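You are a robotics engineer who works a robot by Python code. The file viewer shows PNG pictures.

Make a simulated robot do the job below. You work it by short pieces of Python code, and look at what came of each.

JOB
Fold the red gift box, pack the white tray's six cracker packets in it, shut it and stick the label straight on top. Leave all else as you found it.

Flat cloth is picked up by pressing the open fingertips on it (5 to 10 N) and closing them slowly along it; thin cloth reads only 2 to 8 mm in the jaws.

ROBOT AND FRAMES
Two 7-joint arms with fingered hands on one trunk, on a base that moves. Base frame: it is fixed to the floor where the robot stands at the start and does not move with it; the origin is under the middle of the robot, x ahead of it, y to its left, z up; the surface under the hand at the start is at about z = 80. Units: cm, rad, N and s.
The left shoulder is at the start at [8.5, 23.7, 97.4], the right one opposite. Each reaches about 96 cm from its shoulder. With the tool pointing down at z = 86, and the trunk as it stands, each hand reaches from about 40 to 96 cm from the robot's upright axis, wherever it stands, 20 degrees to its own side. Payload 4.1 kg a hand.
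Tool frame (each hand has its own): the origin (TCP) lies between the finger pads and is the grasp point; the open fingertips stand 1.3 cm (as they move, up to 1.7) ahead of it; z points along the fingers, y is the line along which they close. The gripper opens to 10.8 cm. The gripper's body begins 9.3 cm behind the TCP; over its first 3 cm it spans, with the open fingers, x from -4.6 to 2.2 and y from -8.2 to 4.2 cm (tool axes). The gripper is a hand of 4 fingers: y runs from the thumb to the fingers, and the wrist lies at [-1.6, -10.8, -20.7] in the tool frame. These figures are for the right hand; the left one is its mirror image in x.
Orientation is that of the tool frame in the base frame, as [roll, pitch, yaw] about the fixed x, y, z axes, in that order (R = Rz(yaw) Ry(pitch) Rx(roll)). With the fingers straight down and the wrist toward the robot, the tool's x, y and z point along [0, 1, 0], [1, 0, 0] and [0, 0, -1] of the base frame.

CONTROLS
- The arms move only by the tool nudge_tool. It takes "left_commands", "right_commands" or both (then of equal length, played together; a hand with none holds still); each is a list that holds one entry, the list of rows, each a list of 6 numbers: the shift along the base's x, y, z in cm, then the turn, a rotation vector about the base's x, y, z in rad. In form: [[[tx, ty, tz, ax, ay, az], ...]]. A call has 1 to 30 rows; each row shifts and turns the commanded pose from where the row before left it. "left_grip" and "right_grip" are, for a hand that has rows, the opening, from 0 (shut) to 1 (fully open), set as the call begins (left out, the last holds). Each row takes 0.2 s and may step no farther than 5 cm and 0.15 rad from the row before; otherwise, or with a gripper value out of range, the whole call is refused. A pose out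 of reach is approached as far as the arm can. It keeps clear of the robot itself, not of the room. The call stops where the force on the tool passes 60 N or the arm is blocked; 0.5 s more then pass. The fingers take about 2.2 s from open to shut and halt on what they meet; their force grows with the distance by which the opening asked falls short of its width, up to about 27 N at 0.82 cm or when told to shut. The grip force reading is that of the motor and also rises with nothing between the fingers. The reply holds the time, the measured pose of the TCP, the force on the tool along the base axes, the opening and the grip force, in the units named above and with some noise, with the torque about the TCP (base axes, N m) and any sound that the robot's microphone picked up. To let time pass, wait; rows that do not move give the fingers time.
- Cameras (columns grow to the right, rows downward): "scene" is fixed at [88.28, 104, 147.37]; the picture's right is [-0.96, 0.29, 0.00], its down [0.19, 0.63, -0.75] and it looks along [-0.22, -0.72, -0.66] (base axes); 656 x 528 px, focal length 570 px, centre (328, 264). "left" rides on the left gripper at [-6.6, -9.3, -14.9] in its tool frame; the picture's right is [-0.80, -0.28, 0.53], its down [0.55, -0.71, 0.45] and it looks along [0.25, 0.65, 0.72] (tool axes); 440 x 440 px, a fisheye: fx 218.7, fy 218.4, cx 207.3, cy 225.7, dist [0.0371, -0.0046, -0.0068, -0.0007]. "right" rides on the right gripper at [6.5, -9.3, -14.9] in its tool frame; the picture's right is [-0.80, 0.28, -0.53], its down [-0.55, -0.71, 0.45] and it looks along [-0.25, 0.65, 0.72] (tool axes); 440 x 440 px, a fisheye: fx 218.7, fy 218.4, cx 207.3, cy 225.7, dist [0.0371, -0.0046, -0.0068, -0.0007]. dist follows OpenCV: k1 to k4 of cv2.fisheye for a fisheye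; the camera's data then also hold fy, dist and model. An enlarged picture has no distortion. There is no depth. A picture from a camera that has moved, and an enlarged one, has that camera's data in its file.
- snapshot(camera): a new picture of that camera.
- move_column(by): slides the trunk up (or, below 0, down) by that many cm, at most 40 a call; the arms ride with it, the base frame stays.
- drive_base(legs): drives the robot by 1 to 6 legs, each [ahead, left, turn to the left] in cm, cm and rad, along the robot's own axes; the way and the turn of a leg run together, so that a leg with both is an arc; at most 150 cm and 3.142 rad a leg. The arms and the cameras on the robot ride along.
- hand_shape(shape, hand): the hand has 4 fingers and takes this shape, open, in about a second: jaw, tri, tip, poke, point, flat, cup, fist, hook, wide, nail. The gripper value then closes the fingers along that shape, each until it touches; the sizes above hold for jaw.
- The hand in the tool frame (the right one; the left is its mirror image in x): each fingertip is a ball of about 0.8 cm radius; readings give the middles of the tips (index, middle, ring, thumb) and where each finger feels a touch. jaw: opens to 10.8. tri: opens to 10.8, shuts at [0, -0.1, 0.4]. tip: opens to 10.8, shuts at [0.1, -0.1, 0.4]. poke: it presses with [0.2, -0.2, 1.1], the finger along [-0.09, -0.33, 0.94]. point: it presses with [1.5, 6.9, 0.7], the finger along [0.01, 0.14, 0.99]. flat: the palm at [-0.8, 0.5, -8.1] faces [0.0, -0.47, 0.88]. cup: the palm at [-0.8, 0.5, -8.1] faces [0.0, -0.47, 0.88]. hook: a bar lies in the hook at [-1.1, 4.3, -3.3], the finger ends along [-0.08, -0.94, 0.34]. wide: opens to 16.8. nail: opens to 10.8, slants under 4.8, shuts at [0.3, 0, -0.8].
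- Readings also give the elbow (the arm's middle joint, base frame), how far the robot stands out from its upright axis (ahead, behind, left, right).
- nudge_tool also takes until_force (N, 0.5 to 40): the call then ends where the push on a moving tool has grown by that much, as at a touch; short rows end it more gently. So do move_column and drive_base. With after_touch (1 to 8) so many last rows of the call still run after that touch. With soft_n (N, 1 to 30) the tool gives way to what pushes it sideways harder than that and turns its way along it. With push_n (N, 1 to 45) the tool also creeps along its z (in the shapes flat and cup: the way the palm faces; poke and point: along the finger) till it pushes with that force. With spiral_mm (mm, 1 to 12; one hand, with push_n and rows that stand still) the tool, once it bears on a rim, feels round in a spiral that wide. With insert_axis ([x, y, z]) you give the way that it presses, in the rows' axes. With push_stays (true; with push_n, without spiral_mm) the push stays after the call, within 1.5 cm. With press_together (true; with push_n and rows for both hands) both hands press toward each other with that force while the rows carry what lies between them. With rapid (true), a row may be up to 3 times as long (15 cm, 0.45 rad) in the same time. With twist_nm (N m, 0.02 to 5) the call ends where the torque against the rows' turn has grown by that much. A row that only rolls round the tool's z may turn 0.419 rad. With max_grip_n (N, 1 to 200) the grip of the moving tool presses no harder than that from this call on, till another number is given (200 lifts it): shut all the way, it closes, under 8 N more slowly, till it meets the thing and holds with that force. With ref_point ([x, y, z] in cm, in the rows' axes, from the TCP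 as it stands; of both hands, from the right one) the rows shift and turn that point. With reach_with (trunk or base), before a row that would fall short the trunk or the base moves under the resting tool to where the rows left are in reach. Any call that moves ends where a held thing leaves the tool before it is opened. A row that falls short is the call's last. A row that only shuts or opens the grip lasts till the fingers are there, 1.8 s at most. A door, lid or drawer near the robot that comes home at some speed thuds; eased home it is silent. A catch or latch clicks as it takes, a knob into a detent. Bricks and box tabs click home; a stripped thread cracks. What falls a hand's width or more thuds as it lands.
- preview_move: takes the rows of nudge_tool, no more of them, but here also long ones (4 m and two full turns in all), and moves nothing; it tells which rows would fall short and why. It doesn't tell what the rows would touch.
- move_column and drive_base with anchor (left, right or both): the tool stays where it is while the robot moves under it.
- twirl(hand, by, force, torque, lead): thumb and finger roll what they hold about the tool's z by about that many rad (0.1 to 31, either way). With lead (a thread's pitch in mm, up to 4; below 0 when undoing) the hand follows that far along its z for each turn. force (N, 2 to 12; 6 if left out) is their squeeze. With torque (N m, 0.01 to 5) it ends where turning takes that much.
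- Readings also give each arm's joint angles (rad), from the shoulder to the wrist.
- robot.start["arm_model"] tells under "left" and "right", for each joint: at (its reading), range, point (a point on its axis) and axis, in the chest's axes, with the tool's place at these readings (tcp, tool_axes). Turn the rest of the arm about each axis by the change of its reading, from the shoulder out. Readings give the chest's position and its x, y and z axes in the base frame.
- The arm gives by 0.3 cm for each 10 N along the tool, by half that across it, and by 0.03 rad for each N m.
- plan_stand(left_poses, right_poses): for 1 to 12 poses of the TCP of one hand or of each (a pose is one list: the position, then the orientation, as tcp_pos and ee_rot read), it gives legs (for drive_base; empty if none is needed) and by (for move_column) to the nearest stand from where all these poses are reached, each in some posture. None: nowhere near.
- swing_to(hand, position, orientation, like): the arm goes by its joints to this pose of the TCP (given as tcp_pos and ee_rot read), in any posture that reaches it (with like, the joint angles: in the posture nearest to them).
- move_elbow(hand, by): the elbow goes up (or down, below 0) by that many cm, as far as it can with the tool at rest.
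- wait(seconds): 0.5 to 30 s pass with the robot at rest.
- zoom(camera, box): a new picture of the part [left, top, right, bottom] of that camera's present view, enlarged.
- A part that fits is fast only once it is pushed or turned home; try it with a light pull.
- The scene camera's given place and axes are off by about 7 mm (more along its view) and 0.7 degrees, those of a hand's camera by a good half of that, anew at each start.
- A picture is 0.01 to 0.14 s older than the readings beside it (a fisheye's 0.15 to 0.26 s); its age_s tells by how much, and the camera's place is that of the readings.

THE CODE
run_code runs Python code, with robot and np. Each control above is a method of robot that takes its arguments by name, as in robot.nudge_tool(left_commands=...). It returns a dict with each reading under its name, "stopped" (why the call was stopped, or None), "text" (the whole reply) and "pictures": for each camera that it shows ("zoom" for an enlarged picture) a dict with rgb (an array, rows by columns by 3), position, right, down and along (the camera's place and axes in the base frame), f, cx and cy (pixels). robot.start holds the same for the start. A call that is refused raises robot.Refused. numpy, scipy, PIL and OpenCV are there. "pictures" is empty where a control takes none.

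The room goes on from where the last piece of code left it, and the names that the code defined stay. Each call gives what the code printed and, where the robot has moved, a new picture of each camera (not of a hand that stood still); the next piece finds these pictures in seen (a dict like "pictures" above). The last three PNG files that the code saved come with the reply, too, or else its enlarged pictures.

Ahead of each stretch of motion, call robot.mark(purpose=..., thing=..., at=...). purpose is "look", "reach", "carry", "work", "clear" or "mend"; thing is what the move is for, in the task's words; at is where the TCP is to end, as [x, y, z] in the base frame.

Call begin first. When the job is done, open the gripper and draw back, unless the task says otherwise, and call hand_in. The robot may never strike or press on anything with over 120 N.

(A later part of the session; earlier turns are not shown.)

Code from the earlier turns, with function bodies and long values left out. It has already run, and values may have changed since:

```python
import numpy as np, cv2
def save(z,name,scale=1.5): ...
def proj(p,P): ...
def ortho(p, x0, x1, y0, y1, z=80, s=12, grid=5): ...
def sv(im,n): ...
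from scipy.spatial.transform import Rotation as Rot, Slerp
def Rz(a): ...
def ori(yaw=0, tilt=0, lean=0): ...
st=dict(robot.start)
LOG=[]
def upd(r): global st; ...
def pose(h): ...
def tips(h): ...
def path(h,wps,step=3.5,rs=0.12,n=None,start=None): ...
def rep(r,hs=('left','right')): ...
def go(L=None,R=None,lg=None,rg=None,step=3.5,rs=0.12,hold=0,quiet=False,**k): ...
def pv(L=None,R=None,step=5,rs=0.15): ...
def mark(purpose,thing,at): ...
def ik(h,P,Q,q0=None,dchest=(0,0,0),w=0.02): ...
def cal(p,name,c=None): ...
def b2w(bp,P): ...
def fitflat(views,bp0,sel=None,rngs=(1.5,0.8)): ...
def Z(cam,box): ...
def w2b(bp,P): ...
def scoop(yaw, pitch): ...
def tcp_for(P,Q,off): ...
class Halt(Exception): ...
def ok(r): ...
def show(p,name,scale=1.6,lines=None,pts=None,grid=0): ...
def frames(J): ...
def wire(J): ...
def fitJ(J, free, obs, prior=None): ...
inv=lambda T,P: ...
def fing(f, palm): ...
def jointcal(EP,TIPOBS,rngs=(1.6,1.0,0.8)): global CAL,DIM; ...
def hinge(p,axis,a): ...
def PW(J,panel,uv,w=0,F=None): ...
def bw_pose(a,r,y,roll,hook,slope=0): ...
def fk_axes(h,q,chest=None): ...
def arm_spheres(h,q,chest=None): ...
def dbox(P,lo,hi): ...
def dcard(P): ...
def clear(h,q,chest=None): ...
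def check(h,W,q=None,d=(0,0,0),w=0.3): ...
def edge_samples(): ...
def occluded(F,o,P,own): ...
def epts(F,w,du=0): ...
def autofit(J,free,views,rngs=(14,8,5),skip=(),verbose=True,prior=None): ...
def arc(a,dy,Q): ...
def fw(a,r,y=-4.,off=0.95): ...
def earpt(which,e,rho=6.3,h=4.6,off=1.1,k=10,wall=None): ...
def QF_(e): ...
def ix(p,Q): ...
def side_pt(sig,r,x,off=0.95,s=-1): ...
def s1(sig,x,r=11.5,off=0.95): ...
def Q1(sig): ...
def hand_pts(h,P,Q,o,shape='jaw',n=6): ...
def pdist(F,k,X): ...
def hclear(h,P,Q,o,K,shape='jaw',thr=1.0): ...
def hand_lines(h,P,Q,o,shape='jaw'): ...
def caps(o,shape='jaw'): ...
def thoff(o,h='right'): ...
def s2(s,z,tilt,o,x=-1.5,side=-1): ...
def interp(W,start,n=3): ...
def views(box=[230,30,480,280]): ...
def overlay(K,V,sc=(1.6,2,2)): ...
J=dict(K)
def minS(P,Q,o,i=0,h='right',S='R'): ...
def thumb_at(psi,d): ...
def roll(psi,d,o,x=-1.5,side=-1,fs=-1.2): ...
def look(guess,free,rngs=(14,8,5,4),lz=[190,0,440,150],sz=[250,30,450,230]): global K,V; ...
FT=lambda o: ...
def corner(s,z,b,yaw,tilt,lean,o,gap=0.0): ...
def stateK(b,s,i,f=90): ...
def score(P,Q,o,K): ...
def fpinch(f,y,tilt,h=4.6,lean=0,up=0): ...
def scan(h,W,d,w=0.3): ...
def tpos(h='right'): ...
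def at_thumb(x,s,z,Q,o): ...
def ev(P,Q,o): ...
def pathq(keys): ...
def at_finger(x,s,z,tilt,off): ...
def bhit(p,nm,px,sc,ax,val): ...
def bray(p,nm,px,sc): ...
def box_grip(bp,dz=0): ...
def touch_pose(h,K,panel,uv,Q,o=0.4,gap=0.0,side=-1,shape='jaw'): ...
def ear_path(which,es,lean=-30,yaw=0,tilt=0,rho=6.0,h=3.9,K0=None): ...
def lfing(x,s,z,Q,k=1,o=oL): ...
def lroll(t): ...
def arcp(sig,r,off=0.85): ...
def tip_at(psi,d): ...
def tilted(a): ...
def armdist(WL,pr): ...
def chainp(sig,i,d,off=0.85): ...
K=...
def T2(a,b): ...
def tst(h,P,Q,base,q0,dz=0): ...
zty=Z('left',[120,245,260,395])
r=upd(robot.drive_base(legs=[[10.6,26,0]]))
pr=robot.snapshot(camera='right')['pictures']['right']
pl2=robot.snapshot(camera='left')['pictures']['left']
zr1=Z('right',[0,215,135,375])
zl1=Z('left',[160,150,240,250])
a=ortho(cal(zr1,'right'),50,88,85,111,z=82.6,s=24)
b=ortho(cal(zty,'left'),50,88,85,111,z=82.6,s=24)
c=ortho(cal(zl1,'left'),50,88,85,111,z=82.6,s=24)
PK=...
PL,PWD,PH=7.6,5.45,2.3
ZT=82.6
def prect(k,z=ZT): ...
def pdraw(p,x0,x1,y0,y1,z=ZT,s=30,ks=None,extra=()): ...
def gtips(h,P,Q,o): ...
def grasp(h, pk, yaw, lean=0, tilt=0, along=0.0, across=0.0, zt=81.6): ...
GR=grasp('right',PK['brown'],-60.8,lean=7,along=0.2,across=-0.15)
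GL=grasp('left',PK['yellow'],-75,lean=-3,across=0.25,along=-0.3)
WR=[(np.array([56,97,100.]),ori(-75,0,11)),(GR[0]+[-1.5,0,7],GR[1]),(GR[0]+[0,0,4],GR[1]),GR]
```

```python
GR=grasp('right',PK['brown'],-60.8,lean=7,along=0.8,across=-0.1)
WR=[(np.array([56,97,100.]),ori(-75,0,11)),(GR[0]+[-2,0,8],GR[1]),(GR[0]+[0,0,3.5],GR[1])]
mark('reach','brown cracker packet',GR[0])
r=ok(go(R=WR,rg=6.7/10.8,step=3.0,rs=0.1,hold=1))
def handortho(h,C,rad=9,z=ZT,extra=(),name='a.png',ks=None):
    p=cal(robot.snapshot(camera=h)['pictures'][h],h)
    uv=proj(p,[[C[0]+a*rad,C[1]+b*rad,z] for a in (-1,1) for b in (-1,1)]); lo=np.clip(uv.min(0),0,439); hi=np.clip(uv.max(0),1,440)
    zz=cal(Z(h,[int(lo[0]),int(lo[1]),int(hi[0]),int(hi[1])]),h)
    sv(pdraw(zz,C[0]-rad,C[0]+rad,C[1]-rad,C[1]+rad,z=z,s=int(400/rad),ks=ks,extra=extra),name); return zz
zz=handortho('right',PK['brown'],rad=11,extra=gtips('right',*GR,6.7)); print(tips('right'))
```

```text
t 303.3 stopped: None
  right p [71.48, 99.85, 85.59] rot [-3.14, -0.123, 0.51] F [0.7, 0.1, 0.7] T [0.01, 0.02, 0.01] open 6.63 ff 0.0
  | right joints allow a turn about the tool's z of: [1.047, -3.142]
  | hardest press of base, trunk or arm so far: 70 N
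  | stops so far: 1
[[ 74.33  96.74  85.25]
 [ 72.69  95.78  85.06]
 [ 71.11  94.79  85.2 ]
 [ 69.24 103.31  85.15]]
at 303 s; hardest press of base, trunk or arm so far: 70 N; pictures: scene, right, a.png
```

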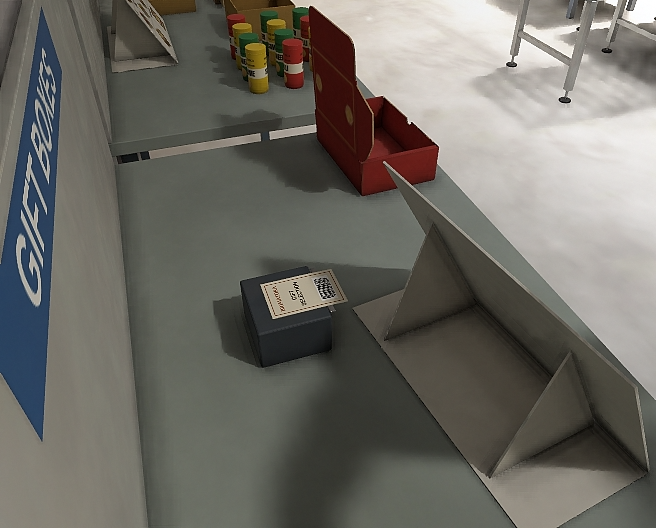

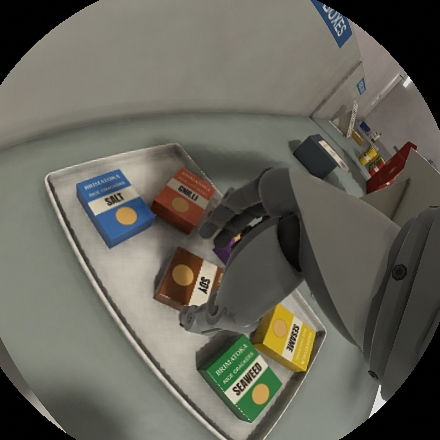

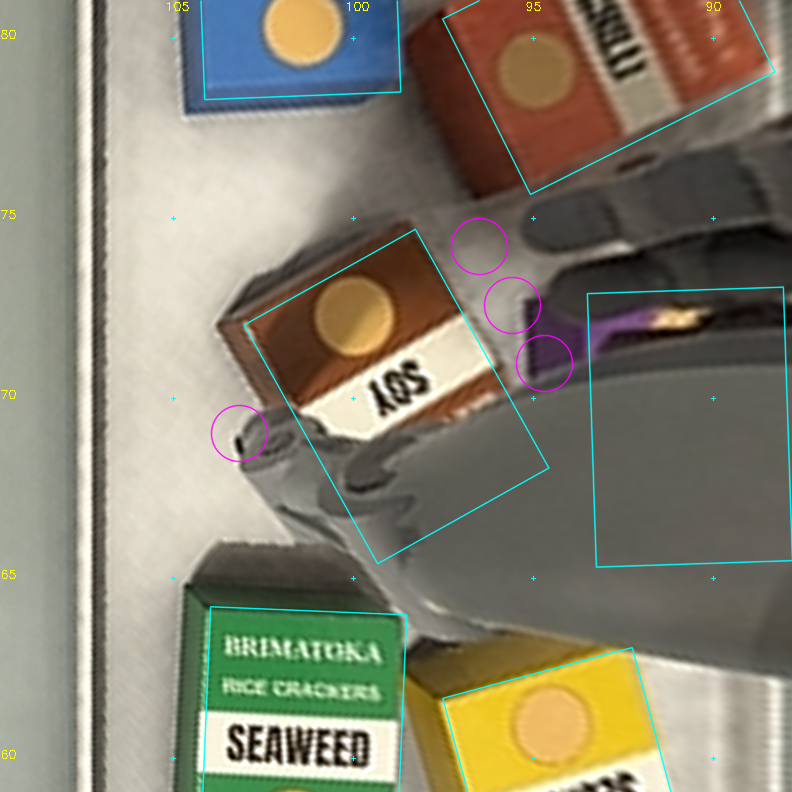

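```python
def down_grip(h,G,n=8):
    kw={('L' if h=='left' else 'R'):[G]}
    r=ok(go(**kw,step=1.0,until_force=5))
    r=upd(robot.nudge_tool(**{h+'_commands':[[[0.]*6]],h+'_grip':0.0},max_grip_n=n)); LOG.append(r); rep(r,[h]); print(tips(h).round(2)); return r
r=down_grip('right',GR)
```

```text
t 305.2 stopped: None
  right p [71.35, 99.73, 82.02] rot [3.14, -0.121, 0.509] F [0.2, 0.2, 3.4] T [-0.18, 0.01, 0.0] open 6.63 ff 0.0
  | right_touch: [-, -, [-3.06, 5.4, -1.0], -]
  | right joints allow a turn about the tool's z of: [0.873, -3.142]
  | hardest press of base, trunk or arm so far: 70 N
  | stops so far: 1
t 306.7 stopped: None
  right p [71.4, 99.7, 81.91] rot [-3.141, -0.119, 0.509] F [0.3, 0.2, 0.0] T [0.01, 0.01, 0.0] open 4.99 ff 7.7
  | left_mean force: [-0.15, -0.11, -0.1]
  | right_mean force: [0.06, -0.09, 0.72]
  | right_touch: [[0.79, 2.55, 0.38], [-1.08, 2.65, 0.41], [-2.8, 2.52, 0.03], [-0.34, -2.92, 0.32]]
  | right joints allow a turn about the tool's z of: [0.873, -3.142]
  | hardest press of base, trunk or arm so far: 70 N
  | stops so far: 1
[[ 73.61  97.39  81.68]
 [ 72.13  96.47  81.34]
 [ 70.53  95.62  81.58]
 [ 69.44 102.68  81.56]]
at 307 s; hardest press of base, trunk or arm so far: 70 N; pictures: scene, right
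```

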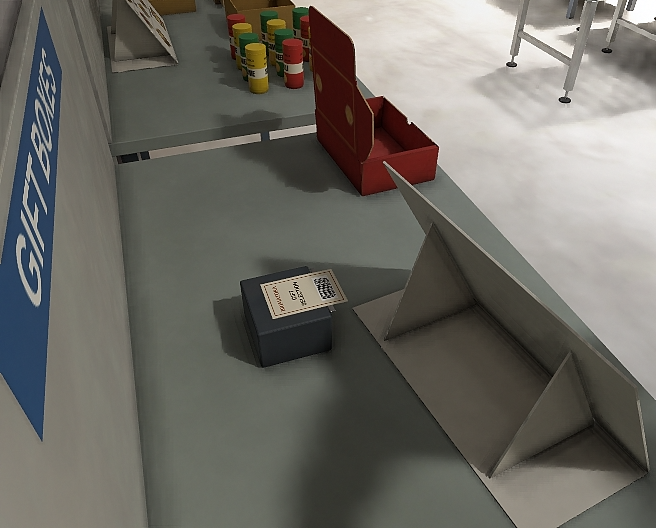

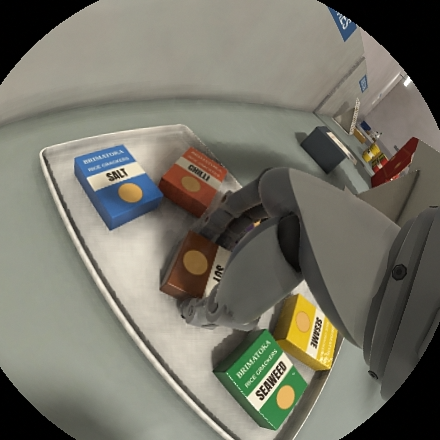

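```python
HOLD={}
def note_hold(h,k):
    P,Q=pose(h); x,y,a=PK[k]; HOLD[h]=(k,Q.T@(np.array([x,y,ZT-PH/2])-P),Q.T@Rz(a)); print(HOLD[h][1])
note_hold('right','brown')
def rows2poses(h,rows):
    P,Q=pose(h); out=[]
    for w in rows:
        P=P+np.array(w[:3]); Q=Rot.from_rotvec(w[3:]).as_matrix()@Q; out.append((P,Q))
    return out
def both(WL,WR,dL=0,dR=0,step=3.0,rs=0.1,oL_=7,oR_=7,verbose=True):
    a=[[0.]*6]*dL+path('left',WL,step,rs); b=[[0.]*6]*dR+path('right',WR,step,rs); n=max(len(a),len(b))
    a=a+[[0.]*6]*(n-len(a)); b=b+[[0.]*6]*(n-len(b))
    if verbose:
        ql=qr=None; out=[]
        for (Pl,Ql),(Pr,Qr) in zip(rows2poses('left',a),rows2poses('right',b)):
            ql,el,_=ik('left',Pl,Ql,q0=ql,w=0.3); qr,er,_=ik('right',Pr,Qr,q0=qr,w=0.3)
            XL,rl=arm_spheres('left',ql); X2,r2,_=hand_pts('left',Pl,Ql,oL_); XL=np.r_[XL,X2]; rl=np.r_[rl,r2]
            XR,rr=arm_spheres('right',qr); X2,r2,_=hand_pts('right',Pr,Qr,oR_); XR=np.r_[XR,X2]; rr=np.r_[rr,r2]
            out.append([(np.linalg.norm(XL[:,None]-XR[None],axis=2)-rl[:,None]-rr[None]).min(),(dcard(XL)-rl).min(),(dcard(XR)-rr).min(),clear('left',ql)['table'],clear('right',qr)['table'],clear('right',qr)['tubes'],-max(el,er)])
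        print(n,'rows; min armdist,cardL,cardR,tableL,tableR,tubes,-err',np.array(out).min(0).round(1),np.array(out).argmin(0))
    return dict(left_commands=[a],right_commands=[b])
def run(kw,**k):
    r=upd(robot.nudge_tool(**kw,**k)); LOG.append(r); rep(r); return r
GL=grasp('left',PK['yellow'],-75,lean=-3,across=0.3,along=-0.3)
pR,QR=pose('right'); QT=ori(-85,0,7)
WR=[(pR+[0,0,6],QR),(np.array([62,100,102.]),ori(-75,0,7)),(np.array([43,92,110.]),QT)]
WL=[(np.array([55,108,95.]),ori(-80,0,3)),(GL[0]+[0,2,7],GL[1]),(GL[0]+[0,0,3.5],GL[1])]
kw=both(WL,WR,dL=9); print(robot.preview_move(**kw)['text'])
```

```text
[-1.66  0.13  0.26]
24 rows; min armdist,cardL,cardR,tableL,tableR,tubes,-err [  3.8  12.    6.9  12.   11.  124.2  -0. ] [23 23 12 23  0 15  9]
every row is in reach
left fingertips at the last pose, as now bent (base frame): [[58.0, 88.8, 85.2], [59.8, 89.3, 85.1], [61.5, 89.8, 85.4], [57.0, 97.7, 85.2]]
right fingertips at the last pose, as now bent (base frame): [[44.1, 89.0, 109.8], [42.3, 88.7, 109.6], [40.5, 88.5, 109.8], [42.4, 95.4, 109.8]]
at 307 s; hardest press of base, trunk or arm so far: 70 N; pictures: scene
```

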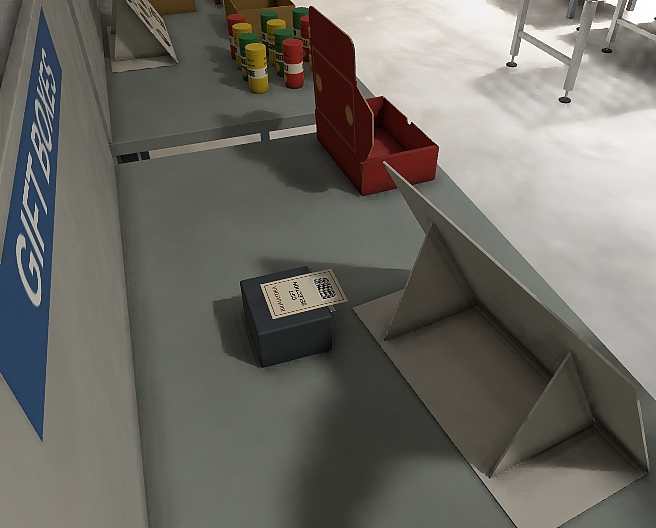

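```python
WR=[(pR+[0,0,6],QR),(np.array([61,99,104.]),ori(-75,0,7)),(np.array([48,93,111.]),ori(-82,0,7)),(np.array([42,87,112.]),QT)]
kw=both(WL,WR,dL=9,step=3.2)
mark('carry','brown cracker packet (left hand reaches for the yellow one)',WR[-1][0])
r=ok(run(kw,left_grip=6.5/10.8))
zz=handortho('left',PK['yellow'],rad=10,extra=gtips('left',*GL,6.5),ks=['yellow','green','purple']); print(tips('left'))
```

```text
23 rows; min armdist,cardL,cardR,tableL,tableR,tubes,-err [  8.4  12.    6.8  12.   11.3 119.9  -0. ] [22 22 11 22  0 15  9]
t 312.7 stopped: None
  left p [57.85, 93.36, 85.6] rot [3.141, 0.054, 0.261] F [-0.7, 0.6, 0.0] T [-0.02, -0.01, -0.08] open 6.51 ff 0.1
  right p [41.82, 87.0, 111.89] rot [3.14, -0.121, 0.086] F [0.0, -0.1, 0.3] T [0.01, 0.0, 0.0] open 4.95 ff 7.4
  | right_touch: [[0.95, 2.58, 0.4], [-1.1, 2.57, 0.35], [-2.7, 2.56, -0.03], [-0.38, -2.87, 0.38]]
  | left joints allow a turn about the tool's z of: [1.222, -1.745]
  | right joints allow a turn about the tool's z of: [3.84, -2.094]
  | hardest press of base, trunk or arm so far: 70 N
  | stops so far: 1
[[58.04 89.25 85.35]
 [59.9  89.7  85.13]
 [61.49 90.1  85.41]
 [57.18 97.37 85.37]]
at 313 s; hardest press of base, trunk or arm so far: 70 N; pictures: scene, right, left, a.png
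```

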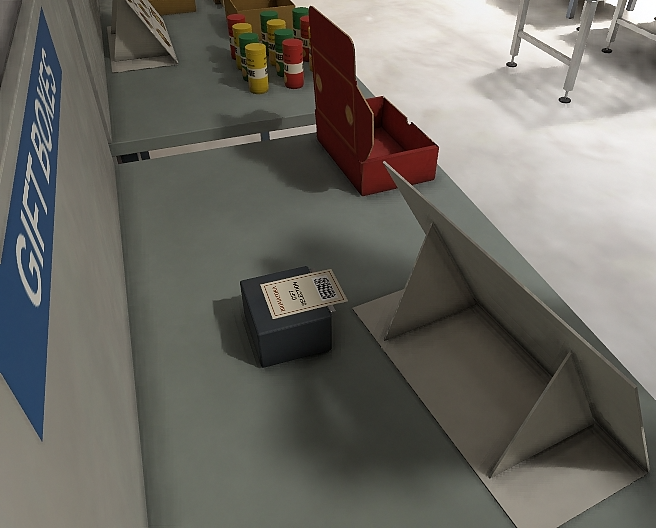

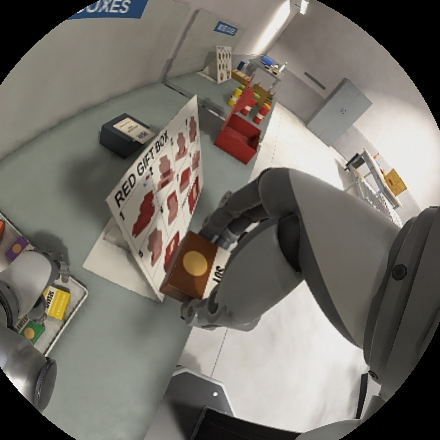

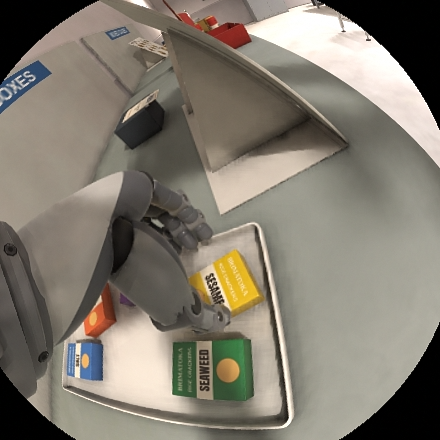

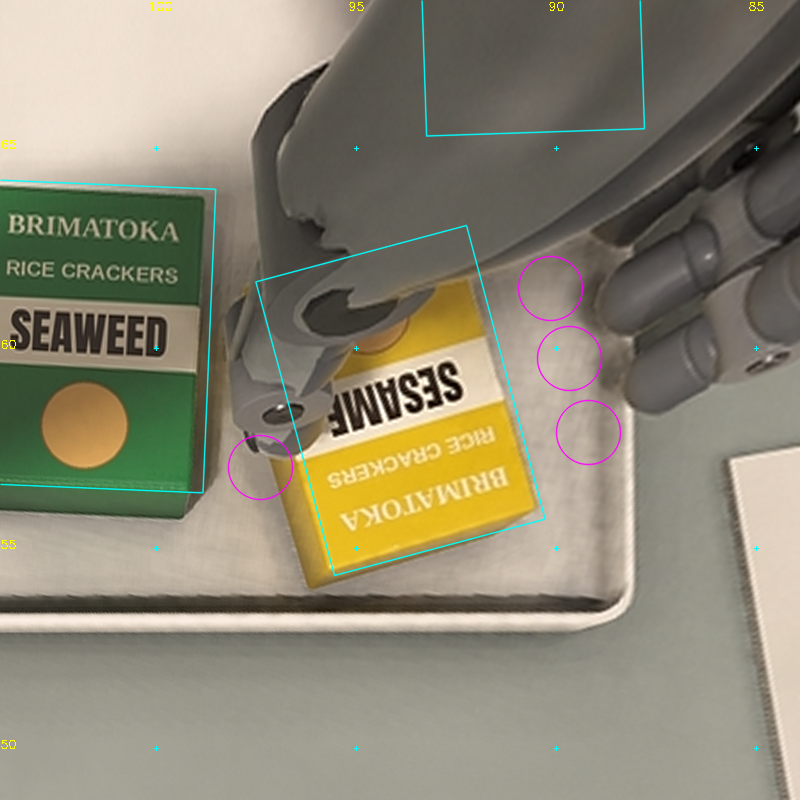

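```python
PL,PWD=7.5,5.3
PK['yellow']=[58.7,94.05,15.]; PK['green']=[60.25,101.6,-2.4]
GL=grasp('left',PK['yellow'],-75,lean=-3,across=0.2,along=-0.2,zt=81.7)
mark('reach','yellow cracker packet',GL[0])
r=down_grip('left',GL); note_hold('left','yellow')
```

```text
t 314.6 stopped: None
  left p [57.81, 93.51, 82.04] rot [-3.14, 0.054, 0.261] F [0.9, -0.2, -0.1] T [0.0, 0.02, 0.02] open 6.51 ff 0.1
  | right_touch: [[0.92, 2.63, 0.44], [-1.0, 2.63, 0.39], [-2.66, 2.63, 0.03], [-0.34, -2.91, 0.29]]
  | left joints allow a turn about the tool's z of: [1.222, -1.745]
  | hardest press of base, trunk or arm so far: 70 N
  | stops so far: 1
t 315.7 stopped: None
  left p [57.85, 93.55, 82.03] rot [-3.14, 0.054, 0.261] F [0.1, -0.4, -0.6] T [-0.01, -0.01, 0.02] open 5.24 ff 8.6
  | left_mean force: [0.25, 0.19, 0.14]
  | left_touch: [[-0.86, 2.75, 0.44], [0.91, 2.56, 0.39], [2.74, 2.52, 0.01], [0.39, -2.81, 0.3]]
  | right_mean force: [-0.06, 0.06, -0.2]
  | right_touch: [[0.95, 2.59, 0.39], [-1.05, 2.57, 0.43], [-2.72, 2.61, 0.02], [-0.28, -2.9, 0.3]]
  | left joints allow a turn about the tool's z of: [1.222, -1.745]
  | hardest press of base, trunk or arm so far: 70 N
  | stops so far: 1
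[[57.75 90.12 81.7 ]
 [59.67 90.63 81.62]
 [61.26 91.27 81.92]
 [57.24 96.98 81.68]]
[ 0.98 -0.26  0.53]
at 316 s; hardest press of base, trunk or arm so far: 70 N; pictures: scene, left
```

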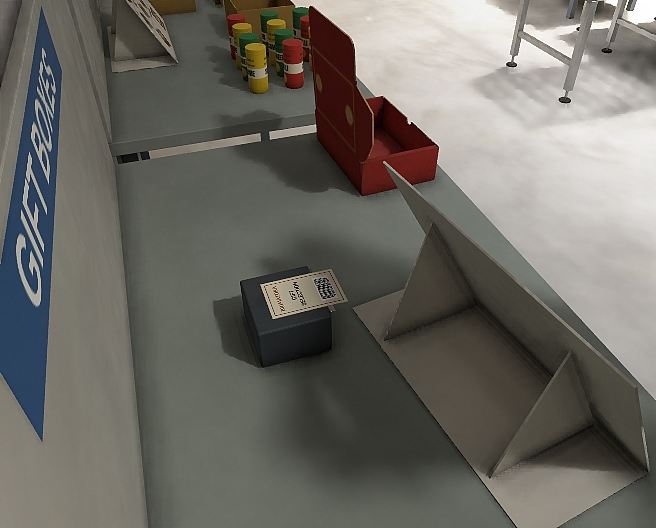

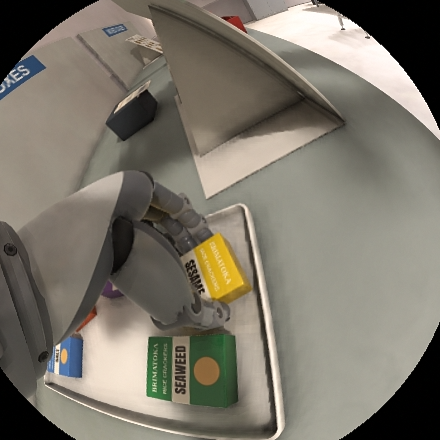

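```python
pL,QL=pose('left'); QTL=ori(-85,0,-3)
WL=[(pL+[0,0,6],QL),(np.array([51,104,99.]),ori(-80,0,-3)),(np.array([44,114,107.]),QTL)]
kw=both(WL,[pose('right')],step=3.2)
def drive_check(dx,dy,pl=None,pr=None):
    out=[]
    for h,p in (('left',pl),('right',pr)):
        p=pose(h) if p is None else p
        q,e,_=ik(h,*p,w=0.3); X,r=arm_spheres(h,q); X2,r2,_=hand_pts(h,*p,7); X=np.r_[X,X2,[p[0]+p[1]@[-1.2 if h=='right' else 1.2,0,0.4]]]; r=np.r_[r,r2,4.6]
        out.append(round(float(min((dcard(X+[dx*t,dy*t,0])-r).min() for t in np.linspace(0,1,60))),1))
    return out
print(drive_check(-7,-98,WL[-1]))
mark('carry','yellow cracker packet',WL[-1][0])
r=ok(go(L=WL,step=3.2))
mark('carry','brown and yellow cracker packets',[35,-11,112])
r=upd(robot.drive_base(legs=[[-7,-98,0]])); LOG.append(r); rep(r); print(r['robot x, y, heading'])
```

```text
12 rows; min armdist,cardL,cardR,tableL,tableR,tubes,-err [  8.3  11.2   9.9  11.6  38.2 119.7  -0. ] [1 1 0 0 0 0 2]
[3.9, 8.5]
t 319.3 stopped: None
  left p [43.9, 113.99, 107.19] rot [-3.14, 0.052, 0.088] F [-0.2, -0.7, -0.4] T [0.01, 0.03, 0.02] open 5.02 ff 8.1
  | left_touch: [[-0.92, 2.72, 0.4], [0.87, 2.58, 0.43], [2.62, 2.59, 0.04], [0.25, -2.79, 0.29]]
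  | right_touch: [[0.86, 2.66, 0.4], [-1.0, 2.58, 0.38], [-2.73, 2.59, 0.07], [-0.33, -2.96, 0.29]]
  | left joints allow a turn about the tool's z of: [2.793, -2.618]
  | hardest press of base, trunk or arm so far: 70 N
  | stops so far: 1
t 325.0 stopped: None
  left p [36.76, 17.06, 107.19] rot [-3.14, 0.052, 0.09] F [0.4, -0.2, -0.6] T [0.01, -0.03, 0.0] open 5.02 ff 8.1
  right p [34.79, -9.94, 111.96] rot [3.14, -0.12, 0.089] F [-0.5, 0.2, 0.4] T [0.0, 0.01, 0.0] open 5.0 ff 8.4
  | left_touch: [[-0.85, 2.73, 0.44], [0.9, 2.56, 0.35], [2.68, 2.66, 0.02], [0.2, -2.88, 0.26]]
  | right_touch: [[0.84, 2.63, 0.48], [-0.94, 2.59, 0.39], [-2.73, 2.6, 0.05], [-0.26, -2.84, 0.32]]
  | hardest press of base, trunk or arm so far: 70 N
  | stops so far: 1
[-10.39, 12.87, 0.0]
at 325 s; hardest press of base, trunk or arm so far: 70 N; pictures: scene, right, left
```

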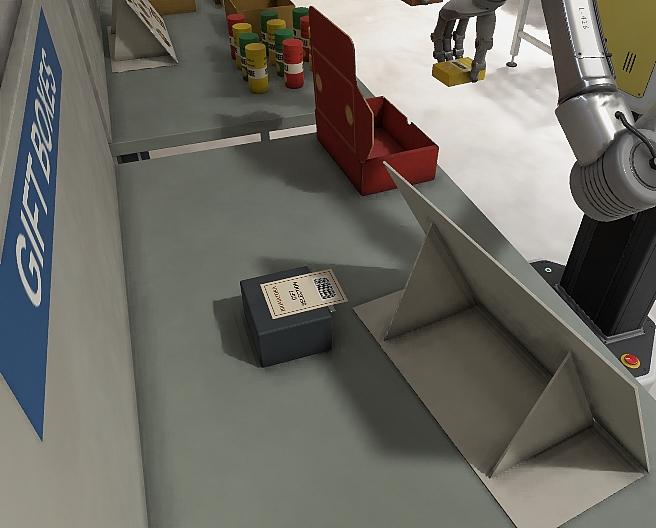

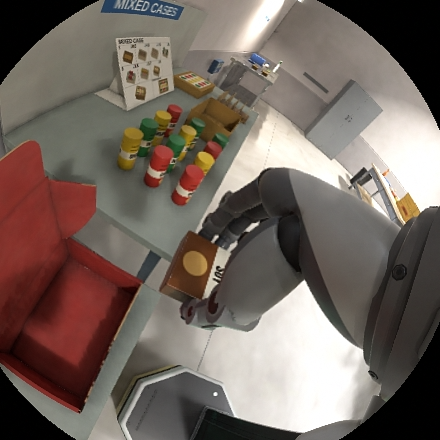

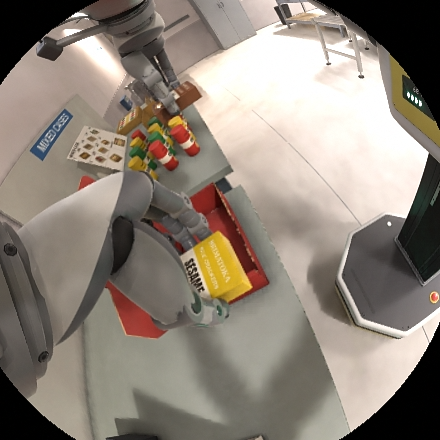

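```python
look(dict(),['x','y','yaw','f','b','l','dL','dR'],lz=[150,150,330,330],sz=[280,0,470,220]); J.update(K); BP=np.array([J['x'],J['y'],J['yaw']])
ZF=80.28
def place(h,bx,by,layer,flip=0,gap=0.1):
    k,off,Rk=HOLD[h]
    # of the packet's two ways round, take the one nearest to the hand's present turn
    c=[(Rz(BP[2]+a)@Rk.T) for a in (0,180)]; Q0=pose(h)[1] if not flip else ori(flip,0,0)
    Q=min(c,key=lambda Q:Rot.from_matrix(Q@Q0.T).magnitude())
    C=b2w(BP,[bx,by,0])[0]; C[2]=ZF+PH/2+layer*PH+gap
    return C-Q@off,Q
for y in (5.8,6.2,6.6):
    a=place('right',-0.5,-y,0); b=place('left',-0.5,y,0)
    print(y,a[0],hclear('right',*a,6.0,J,thr=1.6),b[0],hclear('left',*b,6.0,J,thr=1.6))
```

```text
x=45.76(0.0) y=-1.73(0.0) yaw=5.10(0.1) f=89.10(0.3) b=86.07(0.4) l=-0.11(0.5) dL=0.25(1.1) dR=40.78(1.6) n [123, 58, 66, 38] med 0.42
5.8 [47.38 -7.28 81.99] {'floor': ('mi3', 0.3), 'l': ('cam', 1.2), 'eFR': ('mi1', 0.7), 'eBR': ('ix1', 0.7), 'sR': ('ix1', 1.0), 'iR': ('ix1', 0.4), 'table': ('mi3', 0.5)} [43.82  3.66 82.11] {'floor': ('mi3', 0.5), 'eFL': ('th0', 1.4), 'sL': ('th0', 1.5), 'iL': ('th0', 0.9), 'table': ('mi3', 0.7)}
6.2 [47.42 -7.68 81.99] {'floor': ('mi3', 0.3), 'l': ('cam', 1.2), 'eFR': ('mi1', 0.3), 'eBR': ('ix1', 0.3), 'sR': ('ix1', 0.6), 'iR': ('ix1', 0.0), 'table': ('mi3', 0.5)} [43.79  4.05 82.11] {'floor': ('mi3', 0.5), 'eFL': ('th0', 1.1), 'sL': ('th0', 1.1), 'iL': ('th0', 0.5), 'table': ('mi3', 0.7)}
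6.6 [47.45 -8.08 81.99] {'floor': ('mi3', 0.3), 'l': ('cam', 1.2), 'eFR': ('mi1', -0.1), 'eBR': ('ix1', -0.1), 'sR': ('ix1', 0.2), 'iR': ('ix1', -0.4), 'table': ('mi3', 0.5)} [43.75  4.45 82.11] {'floor': ('mi3', 0.5), 'eFL': ('th0', 0.7), 'eBL': ('th0', 1.6), 'sL': ('th0', 0.7), 'iL': ('th0', 0.1), 'table': ('mi3', 0.7)}
at 325 s; hardest press of base, trunk or arm so far: 70 N; pictures: a.png, b.png, c.png
```

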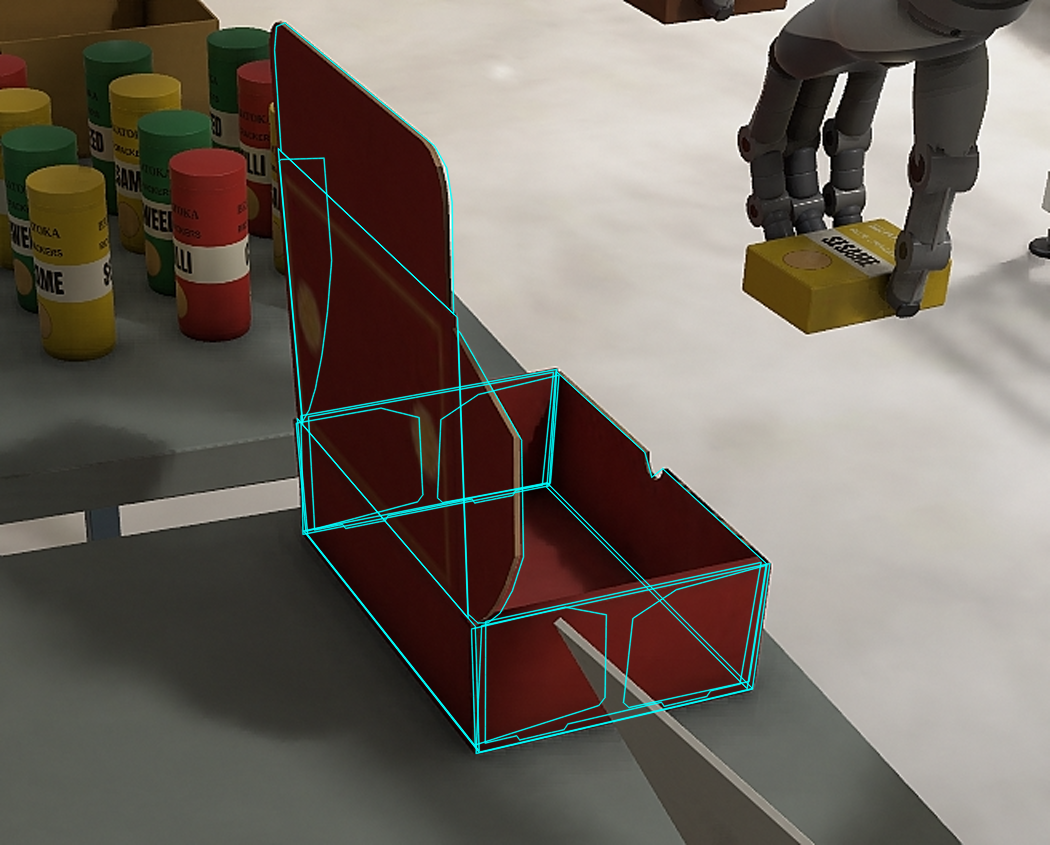

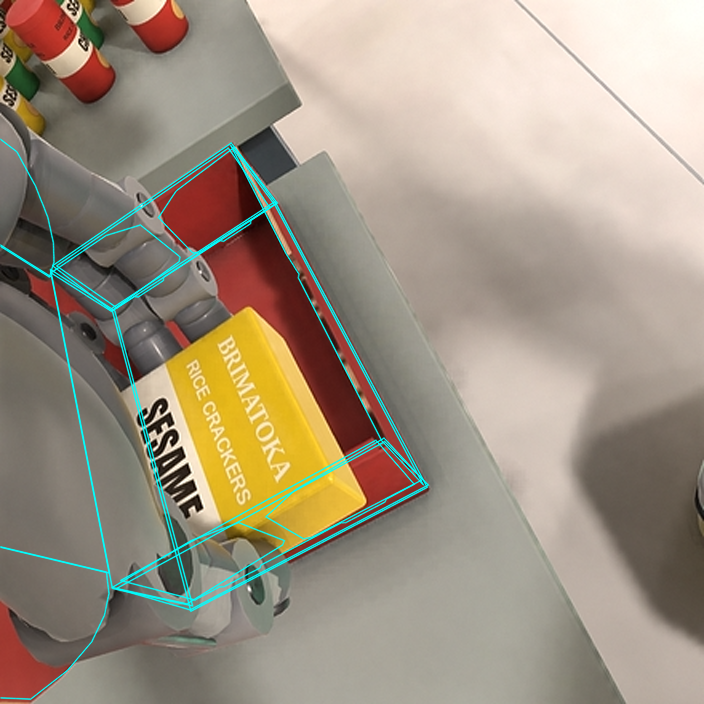

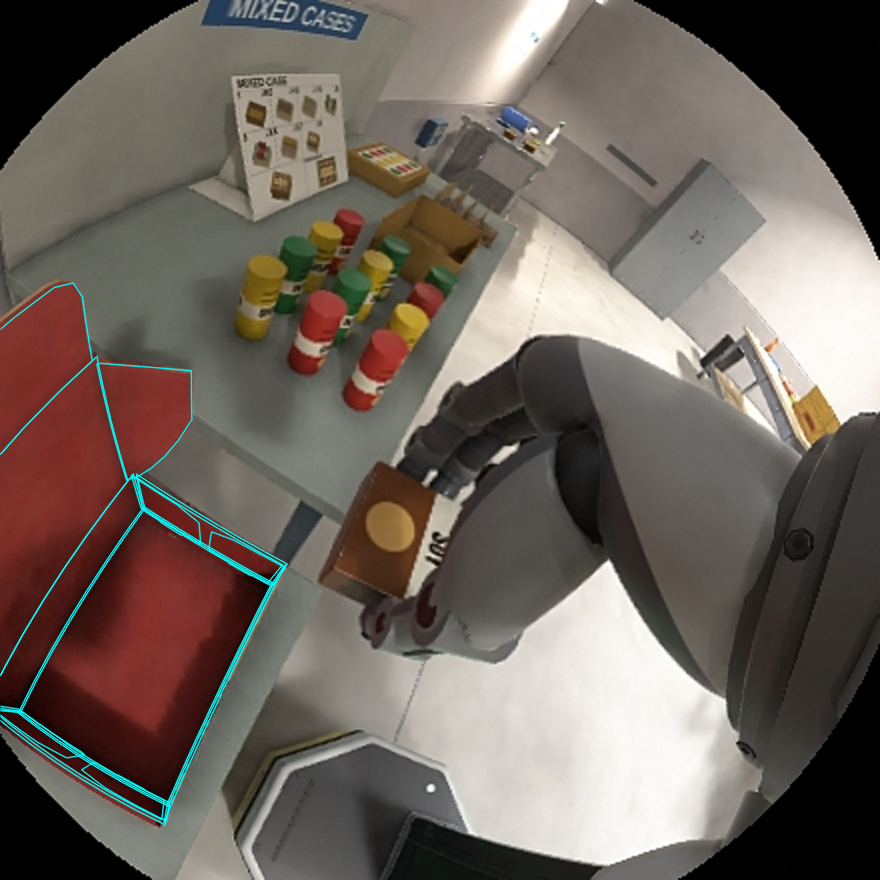

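```python
PR=place('right',-0.5,-5.7,0); PLc=place('left',-0.5,6.2,0)
WR=[(PR[0]+[-3,0,16],PR[1]),(PR[0]+[0,0,10],PR[1]),(PR[0]+[0,0,1.0],PR[1])]
kw=both([pose('left')],WR,step=3.2,oL_=5,oR_=5)
print([hclear('right',P,Q,5.2,J,thr=1.0) for P,Q in rows2poses('right',kw['right_commands'][0])])
print(robot.preview_move(right_commands=kw['right_commands'])['text'])
```

```text
11 rows; min armdist,cardL,cardR,tableL,tableR,tubes,-err [ 2.5 15.4 33.7 18.2  9.3 33.6 -0. ] [ 7  2 10  0 10 10  8]
[{}, {}, {}, {}, {}, {}, {}, {}, {}, {}, {'iR': ('ix1', 0.8)}]
every row is in reach
right fingertips at the last pose, as now bent (base frame): [[48.6, -10.3, 82.7], [46.7, -10.6, 82.5], [45.0, -10.7, 82.7], [46.8, -3.8, 82.7]]
at 325 s; hardest press of base, trunk or arm so far: 70 N; pictures: scene
```

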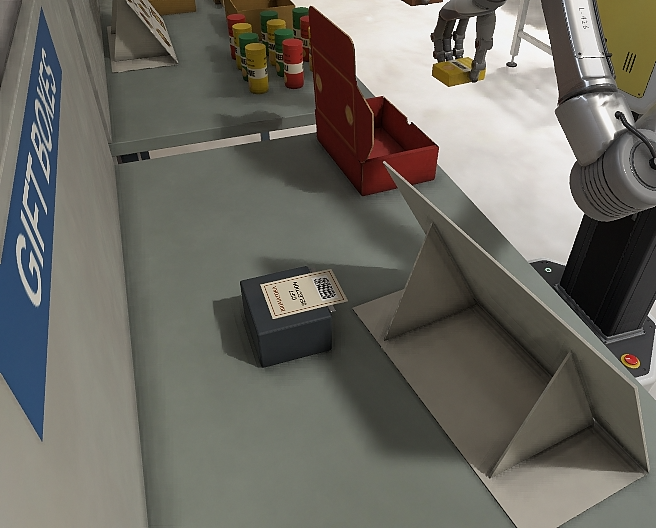

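```python
def set_down(h,PP,o):
    k='L' if h=='left' else 'R'
    r=go(**{k:[(PP[0]+[0,0,-0.35],PP[1])]},step=0.45,until_force=2.0)
    r=upd(robot.nudge_tool(**{h+'_commands':[[[0.]*6]],h+'_grip':o/10.8})); LOG.append(r); rep(r,[h]); return r
pL,QL=pose('left')
kw=both([(pL+[0,3.5,0],QL)],WR,dL=0,step=3.2,oL_=5,oR_=5)
mark('carry','brown cracker packet',PR[0])
r=ok(run(kw)); r=set_down('right',PR,6.2)
```

```text
11 rows; min armdist,cardL,cardR,tableL,tableR,tubes,-err [ 5.9 15.8 33.7 17.9  9.3 33.6 -0. ] [ 7  0 10  1 10 10  0]
t 328.5 stopped: None
  left p [36.78, 20.52, 107.19] rot [3.139, 0.052, 0.088] F [-0.3, -0.4, -0.2] T [-0.01, 0.0, 0.01] open 5.02 ff 8.1
  right p [47.51, -7.1, 83.12] rot [3.138, -0.12, 0.089] F [0.7, -0.1, -0.6] T [-0.02, 0.01, -0.02] open 5.0 ff 8.1
  | left_touch: [[-0.91, 2.69, 0.39], [1.01, 2.54, 0.38], [2.73, 2.59, -0.06], [0.32, -2.86, 0.26]]
  | right_touch: [[0.88, 2.63, 0.29], [-1.0, 2.6, 0.43], [-2.74, 2.66, 0.01], [-0.32, -2.88, 0.34]]
  | left joints allow a turn about the tool's z of: [3.316, -0.698]
  | right joints allow a turn about the tool's z of: [6.109, -3.491]
  | hardest press of base, trunk or arm so far: 70 N
  | stops so far: 1
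t 330.0 stopped: stopped in row 4 (right hand): the force on the tool changed by as much as was asked; the commanded pose now lies on the row's line, as far along as the tool got
  right p [47.31, -7.37, 81.8] rot [-3.138, -0.12, 0.09] F [0.3, 0.4, 1.4] T [-0.06, 0.0, 0.0] open 5.04 ff 7.8
  | left_touch: [[-0.86, 2.73, 0.32], [0.89, 2.61, 0.34], [2.79, 2.59, 0.0], [0.3, -2.95, 0.37]]
  | right_touch: [[1.0, 2.58, 0.45], [-1.05, 2.57, 0.36], [-2.8, 2.67, 0.02], [-0.31, -2.83, 0.35]]
  | right joints allow a turn about the tool's z of: [6.283, -3.491]
  | hardest press of base, trunk or arm so far: 70 N
  | stops so far: 1
  | stopped in row 4 (right hand): the force on the tool changed by as much as was asked; the commanded pose now lies on the row's line, as far along as the tool got
t 331.5 stopped: None
  right p [47.31, -7.38, 81.8] rot [-3.138, -0.12, 0.089] F [0.3, 0.5, 1.0] T [-0.04, 0.01, -0.03] open 6.16 ff 0.0
  | left_mean force: [0.04, -0.13, -0.4]
  | left_touch: [[-0.89, 2.67, 0.47], [0.85, 2.58, 0.38], [2.69, 2.63, 0.0], [0.31, -2.92, 0.29]]
  | right_mean force: [0.39, 0.61, 0.37]
  | right_touch: [-, [-1.01, 7.09, -3.94], -, -]
  | right joints allow a turn about the tool's z of: [6.283, -3.491]
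  | hardest press of base, trunk or arm so far: 70 N
  | stops so far: 1
at 332 s; hardest press of base, trunk or arm so far: 70 N; pictures: scene, right, left
```

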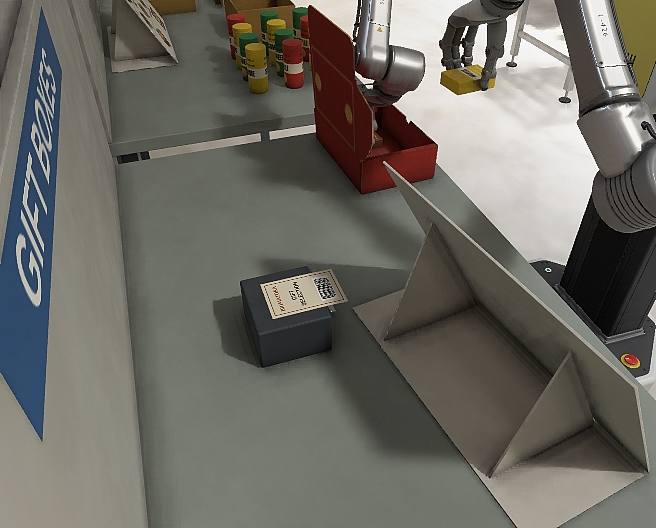

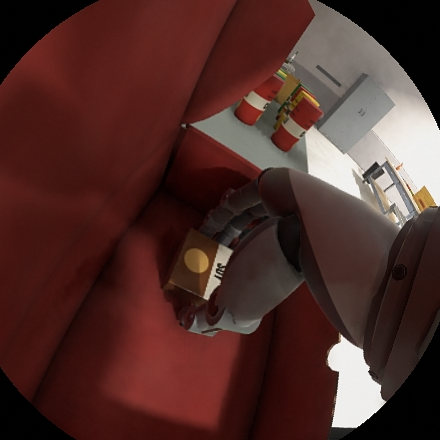

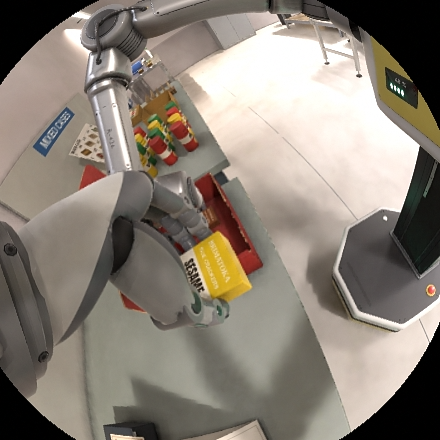

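```python
pR,QR=pose('right')
WR=[(pR+[0,0.3,1.0],QR),(pR+[0,0.3,10],QR),(np.array([41,-12,103.]),ori(-62,3,5)),(np.array([35,-13,111.]),ori(-35,5,0))]
WL=[(PLc[0]+[-2,5,16],PLc[1]),(PLc[0]+[0,0,9.5],PLc[1])]
kw=both(WL,WR,dL=8,step=3.2,oL_=5,oR_=6)
print([hclear('right',P,Q,6.2,J,thr=1.0) for P,Q in rows2poses('right',kw['right_commands'][0])])
print(robot.preview_move(**kw)['text'])
```

```text
16 rows; min armdist,cardL,cardR,tableL,tableR,tubes,-err [ 5.9 13.2 34.1 10.4 11.  33.8 -0. ] [ 2 15  0 15  0  0 12]
[{'iR': ('ri1', 0.7)}, {}, {}, {}, {}, {}, {}, {}, {}, {}, {}, {}, {}, {}, {}, {}]
every row is in reach
left fingertips at the last pose, as now bent (base frame): [[43.1, 0.7, 91.2], [45.0, 1.0, 91.1], [46.7, 1.1, 91.4], [43.7, 7.6, 91.3]]
right fingertips at the last pose, as now bent (base frame): [[38.5, -14.4, 110.9], [37.6, -16.1, 110.9], [36.5, -17.4, 111.3], [31.4, -11.0, 110.3]]
at 332 s; hardest press of base, trunk or arm so far: 70 N; pictures: scene
```

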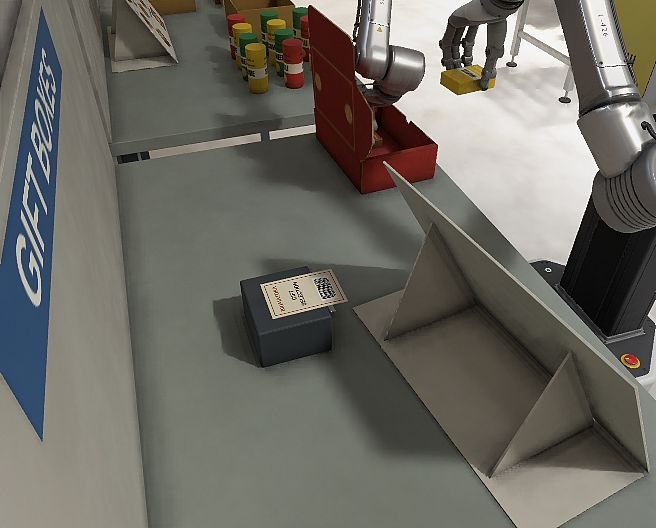

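```python
mark('carry','yellow cracker packet (right hand draws back)',PLc[0])
r=ok(run(kw))
look(dict(),['x','y','yaw','f','b','l','dL','dR'],lz=[130,100,380,350],sz=[280,0,470,220]); J.update(K); BP=np.array([J['x'],J['y'],J['yaw']])
PK['brown']=[*b2w(BP,[-0.5,-5.7,0])[0][:2],BP[2]]
zz=handortho('right',BP,rad=15,ks=['brown'],name='c.png')
```

```text
t 336.0 stopped: None
  left p [43.6, 4.02, 91.67] rot [-3.136, 0.054, 0.088] F [-0.3, 0.3, -0.3] T [0.0, 0.0, -0.03] open 5.08 ff 7.7
  right p [34.84, -12.92, 110.81] rot [3.053, 0.0, 0.955] F [-0.3, 0.9, 0.8] T [-0.04, -0.01, 0.0] open 6.18 ff 0.0
  | left_touch: [[-0.92, 2.63, 0.34], [0.87, 2.59, 0.35], [2.7, 2.57, -0.02], [0.36, -2.89, 0.33]]
  | left joints allow a turn about the tool's z of: [3.142, -2.618]
  | right joints allow a turn about the tool's z of: [4.887, -1.222]
  | hardest press of base, trunk or arm so far: 70 N
  | stops so far: 1
x=45.78(0.0) y=-2.41(0.0) yaw=5.47(0.1) f=88.52(0.3) b=86.49(0.4) l=-0.62(0.5) dL=-2.51(1.9) dR=43.54(1.4) n [103, 59, 58, 37] med 0.45
at 336 s; hardest press of base, trunk or arm so far: 70 N; pictures: scene, right, left, a.png, b.png, c.png
```

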